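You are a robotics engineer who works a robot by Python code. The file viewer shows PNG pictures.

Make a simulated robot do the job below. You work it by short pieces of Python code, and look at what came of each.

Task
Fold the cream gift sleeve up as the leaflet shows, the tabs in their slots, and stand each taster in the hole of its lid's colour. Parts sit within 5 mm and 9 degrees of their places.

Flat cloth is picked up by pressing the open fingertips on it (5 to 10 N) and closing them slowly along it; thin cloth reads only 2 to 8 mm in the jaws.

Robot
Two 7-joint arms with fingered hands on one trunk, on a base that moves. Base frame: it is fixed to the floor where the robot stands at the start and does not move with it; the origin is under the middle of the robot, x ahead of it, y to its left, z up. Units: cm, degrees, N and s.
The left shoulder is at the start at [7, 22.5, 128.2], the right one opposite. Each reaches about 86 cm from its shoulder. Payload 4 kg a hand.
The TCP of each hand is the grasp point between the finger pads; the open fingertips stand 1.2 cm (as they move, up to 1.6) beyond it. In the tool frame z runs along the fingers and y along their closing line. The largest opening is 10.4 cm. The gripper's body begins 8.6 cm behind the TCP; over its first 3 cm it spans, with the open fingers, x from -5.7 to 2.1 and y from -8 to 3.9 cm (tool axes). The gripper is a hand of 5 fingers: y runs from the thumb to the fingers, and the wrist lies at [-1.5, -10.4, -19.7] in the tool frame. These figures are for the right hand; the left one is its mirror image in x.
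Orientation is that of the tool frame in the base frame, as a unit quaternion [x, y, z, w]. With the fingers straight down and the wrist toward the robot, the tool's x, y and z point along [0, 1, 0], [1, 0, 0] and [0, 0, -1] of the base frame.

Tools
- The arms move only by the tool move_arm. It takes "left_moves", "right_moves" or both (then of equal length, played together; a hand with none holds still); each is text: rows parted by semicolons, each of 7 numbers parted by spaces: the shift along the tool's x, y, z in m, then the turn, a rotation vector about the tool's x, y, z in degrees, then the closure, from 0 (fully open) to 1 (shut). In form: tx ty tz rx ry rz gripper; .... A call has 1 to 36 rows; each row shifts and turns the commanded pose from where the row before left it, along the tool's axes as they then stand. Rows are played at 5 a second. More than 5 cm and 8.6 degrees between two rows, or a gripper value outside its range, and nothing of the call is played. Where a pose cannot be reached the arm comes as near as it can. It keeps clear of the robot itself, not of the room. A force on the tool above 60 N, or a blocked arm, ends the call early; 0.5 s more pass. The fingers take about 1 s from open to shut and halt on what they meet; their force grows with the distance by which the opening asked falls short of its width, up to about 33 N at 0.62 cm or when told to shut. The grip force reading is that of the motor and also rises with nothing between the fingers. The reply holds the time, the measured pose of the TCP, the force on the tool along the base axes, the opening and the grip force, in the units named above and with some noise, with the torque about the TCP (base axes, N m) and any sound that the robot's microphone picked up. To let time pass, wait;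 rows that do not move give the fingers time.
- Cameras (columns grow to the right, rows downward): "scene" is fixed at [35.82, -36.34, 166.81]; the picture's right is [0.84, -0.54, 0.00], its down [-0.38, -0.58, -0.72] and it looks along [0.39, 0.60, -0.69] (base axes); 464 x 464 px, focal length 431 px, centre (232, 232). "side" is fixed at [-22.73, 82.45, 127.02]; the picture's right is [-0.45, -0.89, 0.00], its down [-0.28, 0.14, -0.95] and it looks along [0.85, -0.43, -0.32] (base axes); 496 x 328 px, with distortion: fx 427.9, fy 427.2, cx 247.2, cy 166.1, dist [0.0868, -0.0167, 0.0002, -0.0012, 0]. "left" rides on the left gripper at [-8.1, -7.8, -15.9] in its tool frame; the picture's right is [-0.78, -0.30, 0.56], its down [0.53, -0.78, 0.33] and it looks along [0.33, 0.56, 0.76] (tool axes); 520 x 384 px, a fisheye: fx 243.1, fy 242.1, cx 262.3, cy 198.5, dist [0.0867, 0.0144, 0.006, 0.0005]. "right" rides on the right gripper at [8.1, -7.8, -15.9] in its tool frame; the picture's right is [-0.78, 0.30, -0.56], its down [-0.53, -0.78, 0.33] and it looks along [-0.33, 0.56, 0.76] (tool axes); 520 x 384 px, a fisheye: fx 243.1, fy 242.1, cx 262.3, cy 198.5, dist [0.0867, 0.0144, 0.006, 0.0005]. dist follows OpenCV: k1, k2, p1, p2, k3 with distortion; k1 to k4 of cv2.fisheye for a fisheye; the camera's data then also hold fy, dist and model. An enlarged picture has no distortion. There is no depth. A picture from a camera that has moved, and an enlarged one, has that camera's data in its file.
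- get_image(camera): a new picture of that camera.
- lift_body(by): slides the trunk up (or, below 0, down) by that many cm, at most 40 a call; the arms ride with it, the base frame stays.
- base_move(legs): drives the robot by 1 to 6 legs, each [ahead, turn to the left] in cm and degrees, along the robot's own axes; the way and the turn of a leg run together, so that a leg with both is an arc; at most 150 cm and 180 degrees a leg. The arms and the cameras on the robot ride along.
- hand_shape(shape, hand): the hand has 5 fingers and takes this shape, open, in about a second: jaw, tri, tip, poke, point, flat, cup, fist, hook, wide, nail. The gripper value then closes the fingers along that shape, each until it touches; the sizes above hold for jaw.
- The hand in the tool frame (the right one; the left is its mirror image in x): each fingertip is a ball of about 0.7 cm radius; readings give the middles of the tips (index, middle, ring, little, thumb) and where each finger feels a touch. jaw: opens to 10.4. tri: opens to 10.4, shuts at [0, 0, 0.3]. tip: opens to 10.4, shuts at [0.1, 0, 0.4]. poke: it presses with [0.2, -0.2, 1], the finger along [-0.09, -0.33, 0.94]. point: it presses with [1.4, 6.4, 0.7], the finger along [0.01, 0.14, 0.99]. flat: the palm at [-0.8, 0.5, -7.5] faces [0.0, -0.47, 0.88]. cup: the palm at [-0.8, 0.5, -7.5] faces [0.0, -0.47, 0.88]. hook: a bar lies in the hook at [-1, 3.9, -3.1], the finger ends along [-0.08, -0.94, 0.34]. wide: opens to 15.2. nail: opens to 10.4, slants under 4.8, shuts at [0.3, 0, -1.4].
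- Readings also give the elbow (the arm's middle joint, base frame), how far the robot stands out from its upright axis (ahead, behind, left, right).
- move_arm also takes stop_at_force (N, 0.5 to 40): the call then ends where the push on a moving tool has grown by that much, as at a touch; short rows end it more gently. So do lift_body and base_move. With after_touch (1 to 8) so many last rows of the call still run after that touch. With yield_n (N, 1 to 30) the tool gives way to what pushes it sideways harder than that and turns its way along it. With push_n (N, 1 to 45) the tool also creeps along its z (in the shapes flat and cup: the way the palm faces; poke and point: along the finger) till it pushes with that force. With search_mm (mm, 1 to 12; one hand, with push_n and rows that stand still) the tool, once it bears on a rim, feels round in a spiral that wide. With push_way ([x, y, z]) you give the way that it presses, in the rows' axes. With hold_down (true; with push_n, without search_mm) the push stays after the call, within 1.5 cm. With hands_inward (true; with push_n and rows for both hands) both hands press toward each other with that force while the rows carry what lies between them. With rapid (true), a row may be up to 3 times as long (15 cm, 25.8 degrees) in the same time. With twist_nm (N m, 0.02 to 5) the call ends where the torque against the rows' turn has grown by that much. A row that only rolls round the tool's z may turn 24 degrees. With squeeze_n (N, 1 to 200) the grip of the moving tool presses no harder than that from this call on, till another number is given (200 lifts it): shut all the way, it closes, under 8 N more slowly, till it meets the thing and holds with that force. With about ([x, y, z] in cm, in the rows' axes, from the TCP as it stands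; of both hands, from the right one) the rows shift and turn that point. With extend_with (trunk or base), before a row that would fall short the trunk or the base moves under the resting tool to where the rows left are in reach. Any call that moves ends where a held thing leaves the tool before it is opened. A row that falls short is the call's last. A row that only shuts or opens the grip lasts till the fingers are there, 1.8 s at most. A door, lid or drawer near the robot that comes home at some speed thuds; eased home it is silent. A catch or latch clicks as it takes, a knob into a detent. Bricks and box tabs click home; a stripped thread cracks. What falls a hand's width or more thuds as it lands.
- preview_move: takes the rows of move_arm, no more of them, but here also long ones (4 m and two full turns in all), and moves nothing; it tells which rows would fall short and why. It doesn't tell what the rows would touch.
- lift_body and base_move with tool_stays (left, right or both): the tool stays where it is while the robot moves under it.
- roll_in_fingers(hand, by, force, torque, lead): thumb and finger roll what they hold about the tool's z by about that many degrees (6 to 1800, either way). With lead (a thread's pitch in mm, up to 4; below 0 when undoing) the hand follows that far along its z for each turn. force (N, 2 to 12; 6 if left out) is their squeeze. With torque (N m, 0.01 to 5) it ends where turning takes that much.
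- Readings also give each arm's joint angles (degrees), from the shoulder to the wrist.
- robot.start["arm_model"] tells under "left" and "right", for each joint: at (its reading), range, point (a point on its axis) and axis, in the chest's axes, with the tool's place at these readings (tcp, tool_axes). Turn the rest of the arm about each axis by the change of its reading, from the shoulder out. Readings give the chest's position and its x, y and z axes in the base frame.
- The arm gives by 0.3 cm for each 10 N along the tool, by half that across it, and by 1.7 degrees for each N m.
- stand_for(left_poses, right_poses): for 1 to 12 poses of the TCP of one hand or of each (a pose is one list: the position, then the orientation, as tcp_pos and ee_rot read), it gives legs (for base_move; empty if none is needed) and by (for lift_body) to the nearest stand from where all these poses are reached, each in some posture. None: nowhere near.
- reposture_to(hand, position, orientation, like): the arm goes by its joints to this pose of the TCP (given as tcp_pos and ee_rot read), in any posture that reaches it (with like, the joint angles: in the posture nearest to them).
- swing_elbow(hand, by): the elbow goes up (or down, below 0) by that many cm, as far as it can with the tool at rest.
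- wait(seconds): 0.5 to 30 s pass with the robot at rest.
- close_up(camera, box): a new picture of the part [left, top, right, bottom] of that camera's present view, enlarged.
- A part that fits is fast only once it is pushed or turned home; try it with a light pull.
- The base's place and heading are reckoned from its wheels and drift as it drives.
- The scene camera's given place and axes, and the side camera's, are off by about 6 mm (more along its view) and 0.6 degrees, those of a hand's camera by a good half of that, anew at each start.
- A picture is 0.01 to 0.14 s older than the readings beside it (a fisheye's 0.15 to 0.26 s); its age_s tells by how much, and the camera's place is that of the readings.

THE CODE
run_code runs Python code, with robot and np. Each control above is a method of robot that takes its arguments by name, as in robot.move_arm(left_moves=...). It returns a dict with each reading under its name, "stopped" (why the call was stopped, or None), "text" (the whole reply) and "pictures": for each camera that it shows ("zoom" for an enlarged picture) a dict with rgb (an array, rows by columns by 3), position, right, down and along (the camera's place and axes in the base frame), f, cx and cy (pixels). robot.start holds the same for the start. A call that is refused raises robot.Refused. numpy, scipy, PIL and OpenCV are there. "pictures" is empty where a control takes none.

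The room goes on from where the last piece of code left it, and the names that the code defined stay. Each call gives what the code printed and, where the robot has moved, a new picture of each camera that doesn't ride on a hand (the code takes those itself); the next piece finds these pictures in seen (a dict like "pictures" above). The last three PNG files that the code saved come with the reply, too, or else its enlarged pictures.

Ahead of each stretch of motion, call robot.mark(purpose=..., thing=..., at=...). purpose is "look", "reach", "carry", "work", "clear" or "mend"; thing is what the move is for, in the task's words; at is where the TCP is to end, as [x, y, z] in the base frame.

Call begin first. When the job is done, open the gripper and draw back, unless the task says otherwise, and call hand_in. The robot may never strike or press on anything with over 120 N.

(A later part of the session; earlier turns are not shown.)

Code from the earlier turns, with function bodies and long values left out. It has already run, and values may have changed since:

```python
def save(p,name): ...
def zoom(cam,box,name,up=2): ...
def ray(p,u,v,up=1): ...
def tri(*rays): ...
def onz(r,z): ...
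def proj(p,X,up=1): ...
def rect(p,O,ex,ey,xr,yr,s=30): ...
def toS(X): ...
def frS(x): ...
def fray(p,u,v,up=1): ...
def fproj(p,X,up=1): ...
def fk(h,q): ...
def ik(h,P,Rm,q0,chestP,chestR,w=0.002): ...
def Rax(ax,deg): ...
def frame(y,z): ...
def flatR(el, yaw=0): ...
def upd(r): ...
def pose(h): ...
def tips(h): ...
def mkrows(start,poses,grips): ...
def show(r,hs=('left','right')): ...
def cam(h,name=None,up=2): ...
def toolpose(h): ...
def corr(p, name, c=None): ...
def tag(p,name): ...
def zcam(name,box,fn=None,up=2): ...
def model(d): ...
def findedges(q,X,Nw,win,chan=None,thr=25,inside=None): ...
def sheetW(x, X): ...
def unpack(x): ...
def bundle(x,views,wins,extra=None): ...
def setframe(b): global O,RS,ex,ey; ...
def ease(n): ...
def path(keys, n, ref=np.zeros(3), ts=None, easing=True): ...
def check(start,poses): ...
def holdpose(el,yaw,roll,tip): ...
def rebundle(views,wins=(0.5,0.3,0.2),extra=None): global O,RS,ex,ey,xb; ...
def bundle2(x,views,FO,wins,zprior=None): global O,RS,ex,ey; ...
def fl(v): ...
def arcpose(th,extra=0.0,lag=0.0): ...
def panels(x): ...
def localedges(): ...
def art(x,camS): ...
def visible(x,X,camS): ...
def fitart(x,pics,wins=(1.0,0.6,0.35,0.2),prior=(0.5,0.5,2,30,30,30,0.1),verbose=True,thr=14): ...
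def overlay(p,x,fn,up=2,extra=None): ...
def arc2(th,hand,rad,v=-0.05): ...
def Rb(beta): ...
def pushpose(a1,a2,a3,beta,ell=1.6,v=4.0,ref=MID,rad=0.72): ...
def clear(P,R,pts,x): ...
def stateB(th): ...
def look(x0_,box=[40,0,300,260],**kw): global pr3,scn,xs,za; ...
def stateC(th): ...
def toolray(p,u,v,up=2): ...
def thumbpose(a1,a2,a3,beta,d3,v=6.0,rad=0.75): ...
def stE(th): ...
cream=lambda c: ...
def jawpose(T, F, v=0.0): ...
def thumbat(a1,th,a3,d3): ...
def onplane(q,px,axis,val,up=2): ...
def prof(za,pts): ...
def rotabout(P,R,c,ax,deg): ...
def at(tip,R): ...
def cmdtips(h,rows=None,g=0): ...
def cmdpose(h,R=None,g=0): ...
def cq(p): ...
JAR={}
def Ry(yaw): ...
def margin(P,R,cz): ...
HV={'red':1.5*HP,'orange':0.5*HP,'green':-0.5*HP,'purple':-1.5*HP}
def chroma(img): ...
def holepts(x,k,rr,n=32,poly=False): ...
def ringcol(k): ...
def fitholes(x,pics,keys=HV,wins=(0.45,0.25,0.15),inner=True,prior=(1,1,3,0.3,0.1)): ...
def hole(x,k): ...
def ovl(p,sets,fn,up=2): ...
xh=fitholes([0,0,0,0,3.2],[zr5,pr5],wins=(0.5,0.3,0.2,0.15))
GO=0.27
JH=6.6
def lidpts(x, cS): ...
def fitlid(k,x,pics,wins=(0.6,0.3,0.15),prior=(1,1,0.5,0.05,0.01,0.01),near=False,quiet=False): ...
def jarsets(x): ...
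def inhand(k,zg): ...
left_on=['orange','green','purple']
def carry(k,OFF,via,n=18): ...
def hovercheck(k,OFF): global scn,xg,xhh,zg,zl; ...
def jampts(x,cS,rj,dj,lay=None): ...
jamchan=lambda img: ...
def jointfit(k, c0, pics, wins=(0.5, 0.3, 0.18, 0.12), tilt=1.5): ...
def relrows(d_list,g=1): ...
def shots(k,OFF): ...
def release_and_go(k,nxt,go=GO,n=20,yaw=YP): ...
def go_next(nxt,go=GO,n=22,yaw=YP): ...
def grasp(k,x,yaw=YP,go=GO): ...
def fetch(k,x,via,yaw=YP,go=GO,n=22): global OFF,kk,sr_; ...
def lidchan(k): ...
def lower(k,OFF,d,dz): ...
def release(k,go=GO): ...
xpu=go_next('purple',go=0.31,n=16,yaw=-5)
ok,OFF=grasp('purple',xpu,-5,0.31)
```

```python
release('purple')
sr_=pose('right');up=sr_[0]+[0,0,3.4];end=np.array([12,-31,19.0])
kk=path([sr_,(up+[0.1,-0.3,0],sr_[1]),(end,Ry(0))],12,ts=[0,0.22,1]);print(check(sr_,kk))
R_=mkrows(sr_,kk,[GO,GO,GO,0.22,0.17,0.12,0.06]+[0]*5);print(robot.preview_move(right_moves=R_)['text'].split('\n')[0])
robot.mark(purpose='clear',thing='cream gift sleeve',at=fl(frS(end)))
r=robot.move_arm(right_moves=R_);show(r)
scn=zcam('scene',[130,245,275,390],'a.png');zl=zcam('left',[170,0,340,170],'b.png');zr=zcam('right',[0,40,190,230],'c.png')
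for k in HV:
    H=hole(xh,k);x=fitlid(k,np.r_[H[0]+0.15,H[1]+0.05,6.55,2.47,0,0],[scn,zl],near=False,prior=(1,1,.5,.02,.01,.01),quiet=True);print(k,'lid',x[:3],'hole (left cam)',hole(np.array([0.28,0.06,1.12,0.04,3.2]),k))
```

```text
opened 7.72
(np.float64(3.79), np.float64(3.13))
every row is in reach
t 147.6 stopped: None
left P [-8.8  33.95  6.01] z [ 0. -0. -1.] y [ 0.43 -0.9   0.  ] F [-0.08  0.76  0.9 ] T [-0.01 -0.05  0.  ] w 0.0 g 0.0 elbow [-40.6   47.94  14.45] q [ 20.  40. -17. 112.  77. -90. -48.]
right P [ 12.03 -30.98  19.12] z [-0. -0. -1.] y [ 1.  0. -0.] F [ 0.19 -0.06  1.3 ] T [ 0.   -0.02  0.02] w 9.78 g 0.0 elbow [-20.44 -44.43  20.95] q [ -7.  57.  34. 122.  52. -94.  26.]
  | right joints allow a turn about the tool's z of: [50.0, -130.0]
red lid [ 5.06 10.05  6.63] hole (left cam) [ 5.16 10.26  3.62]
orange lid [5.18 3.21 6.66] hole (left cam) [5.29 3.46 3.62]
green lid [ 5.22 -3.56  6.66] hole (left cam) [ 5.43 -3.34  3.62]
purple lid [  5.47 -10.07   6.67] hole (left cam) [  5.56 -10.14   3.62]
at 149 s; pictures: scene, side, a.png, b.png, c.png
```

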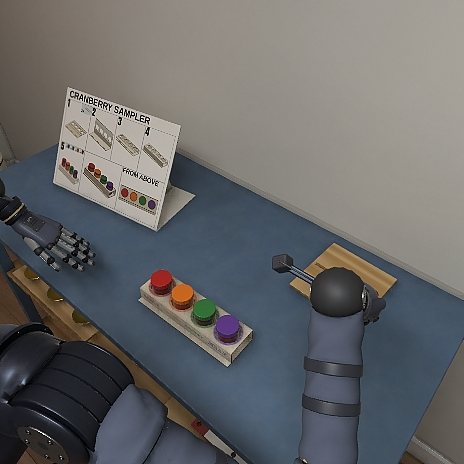

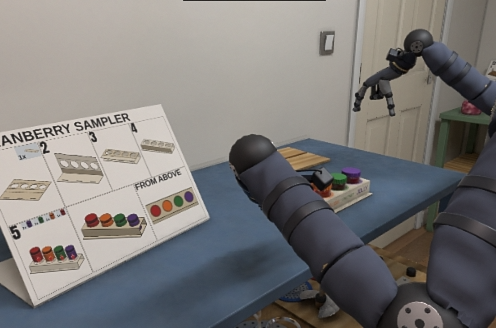

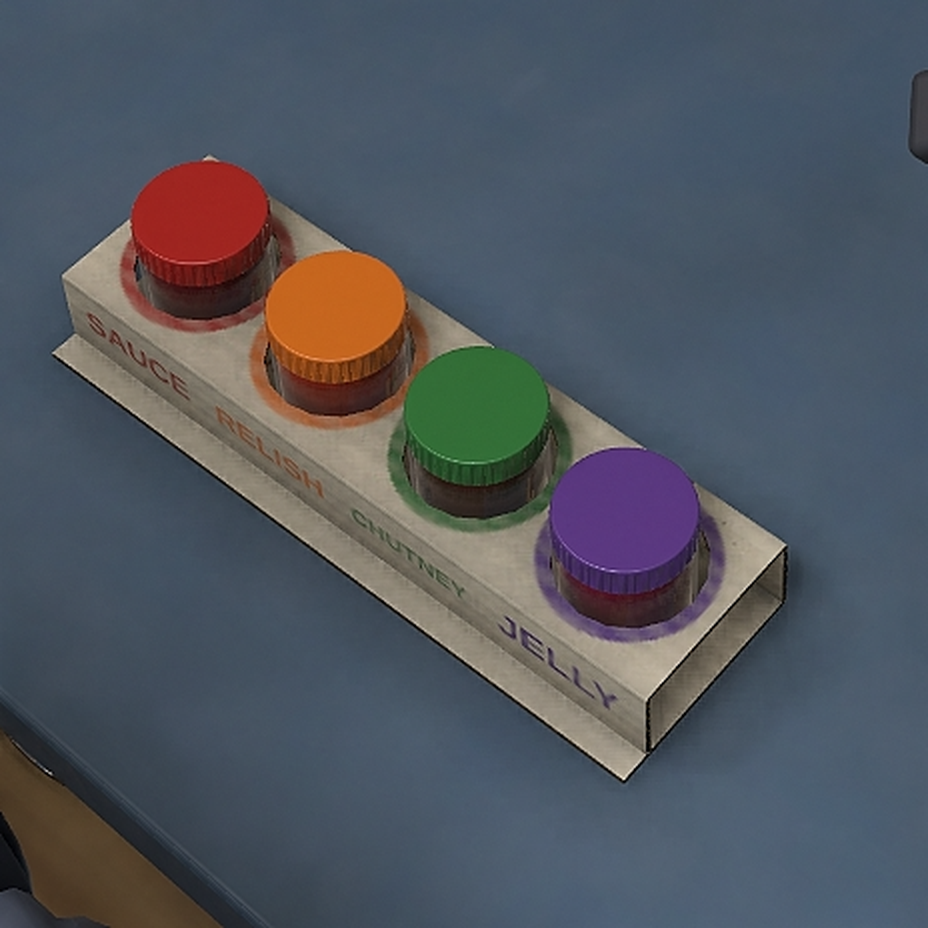

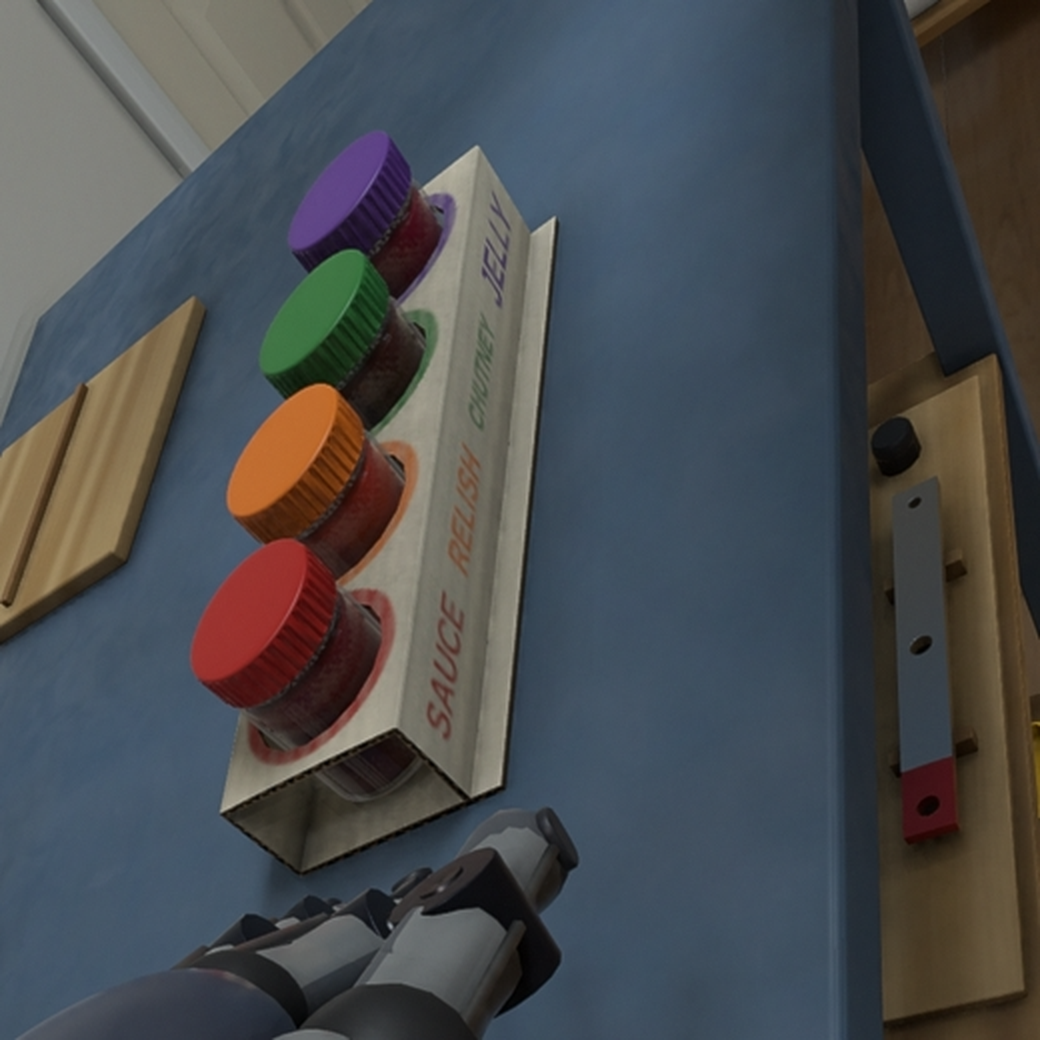

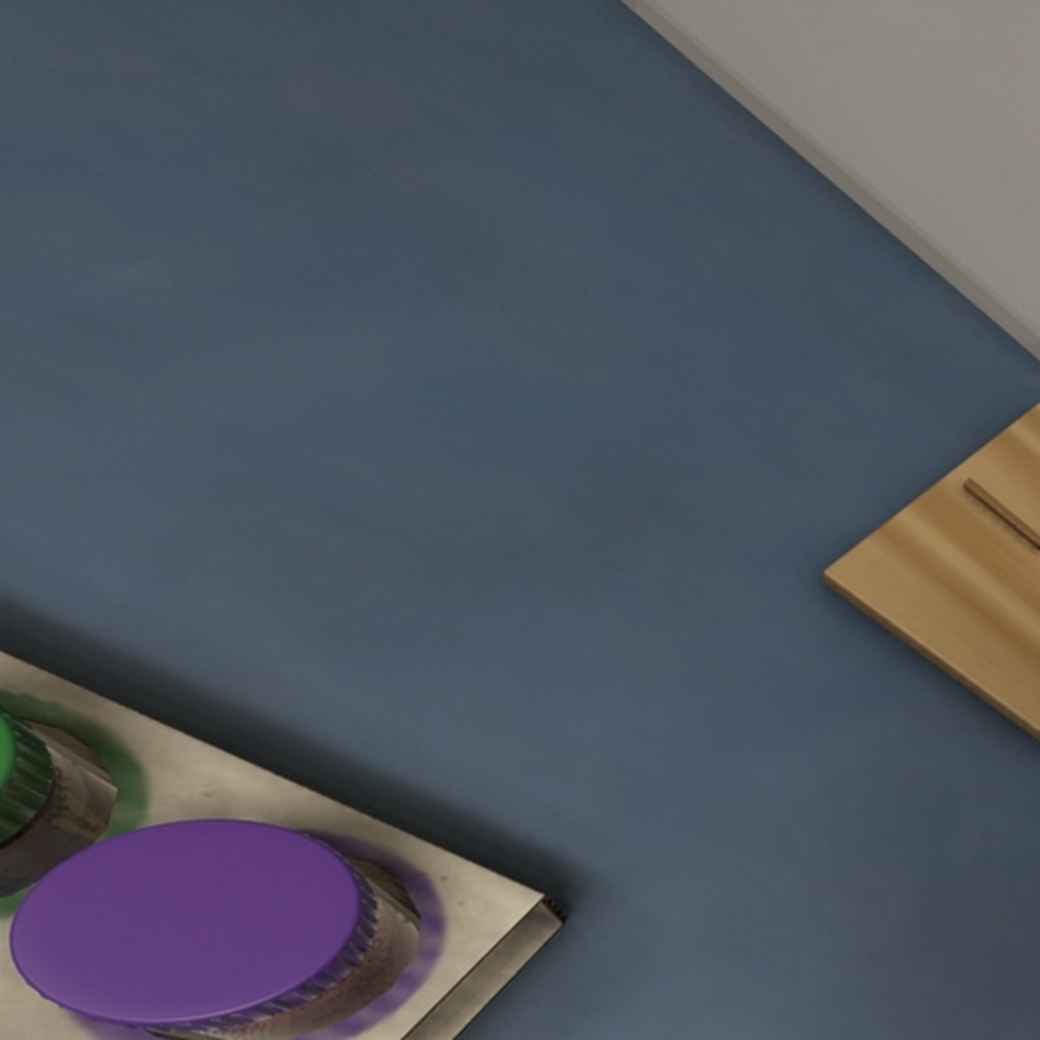

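```python
q=cq(zl);b0=onplane(q,(501,786),2,0);tl_=np.tan(np.radians(1.12))
pts={}
for nme,px,uu in[('wall foot',(472,795),1.3),('h3',(398,728),1.3),('h2',(220,811),9),('h1',(301,873),9)]:
    pts[nme]=onplane(q,px,1,b0[1]+uu*tl_)-b0;print(nme,pts[nme])
an=lambda a,b: np.degrees(np.arctan2((pts[b]-pts[a])[2],(pts[b]-pts[a])[0]))
print('front wall',an('wall foot','h3'),'rear wall',an('h1','h2'),'top',an('h3','h2'))
```

```text
wall foot [1.03 0.03 0.13]
h3 [1.1  0.03 3.5 ]
h2 [8.64 0.18 3.68]
h1 [ 8.78  0.18 -0.02]
front wall 88.85591961049752 rear wall 92.06900230399552 top 1.3855602073821887
at 149 s; pictures: none, as the robot has not moved
```

Request:
hand_in()

```text
Handed in.
```

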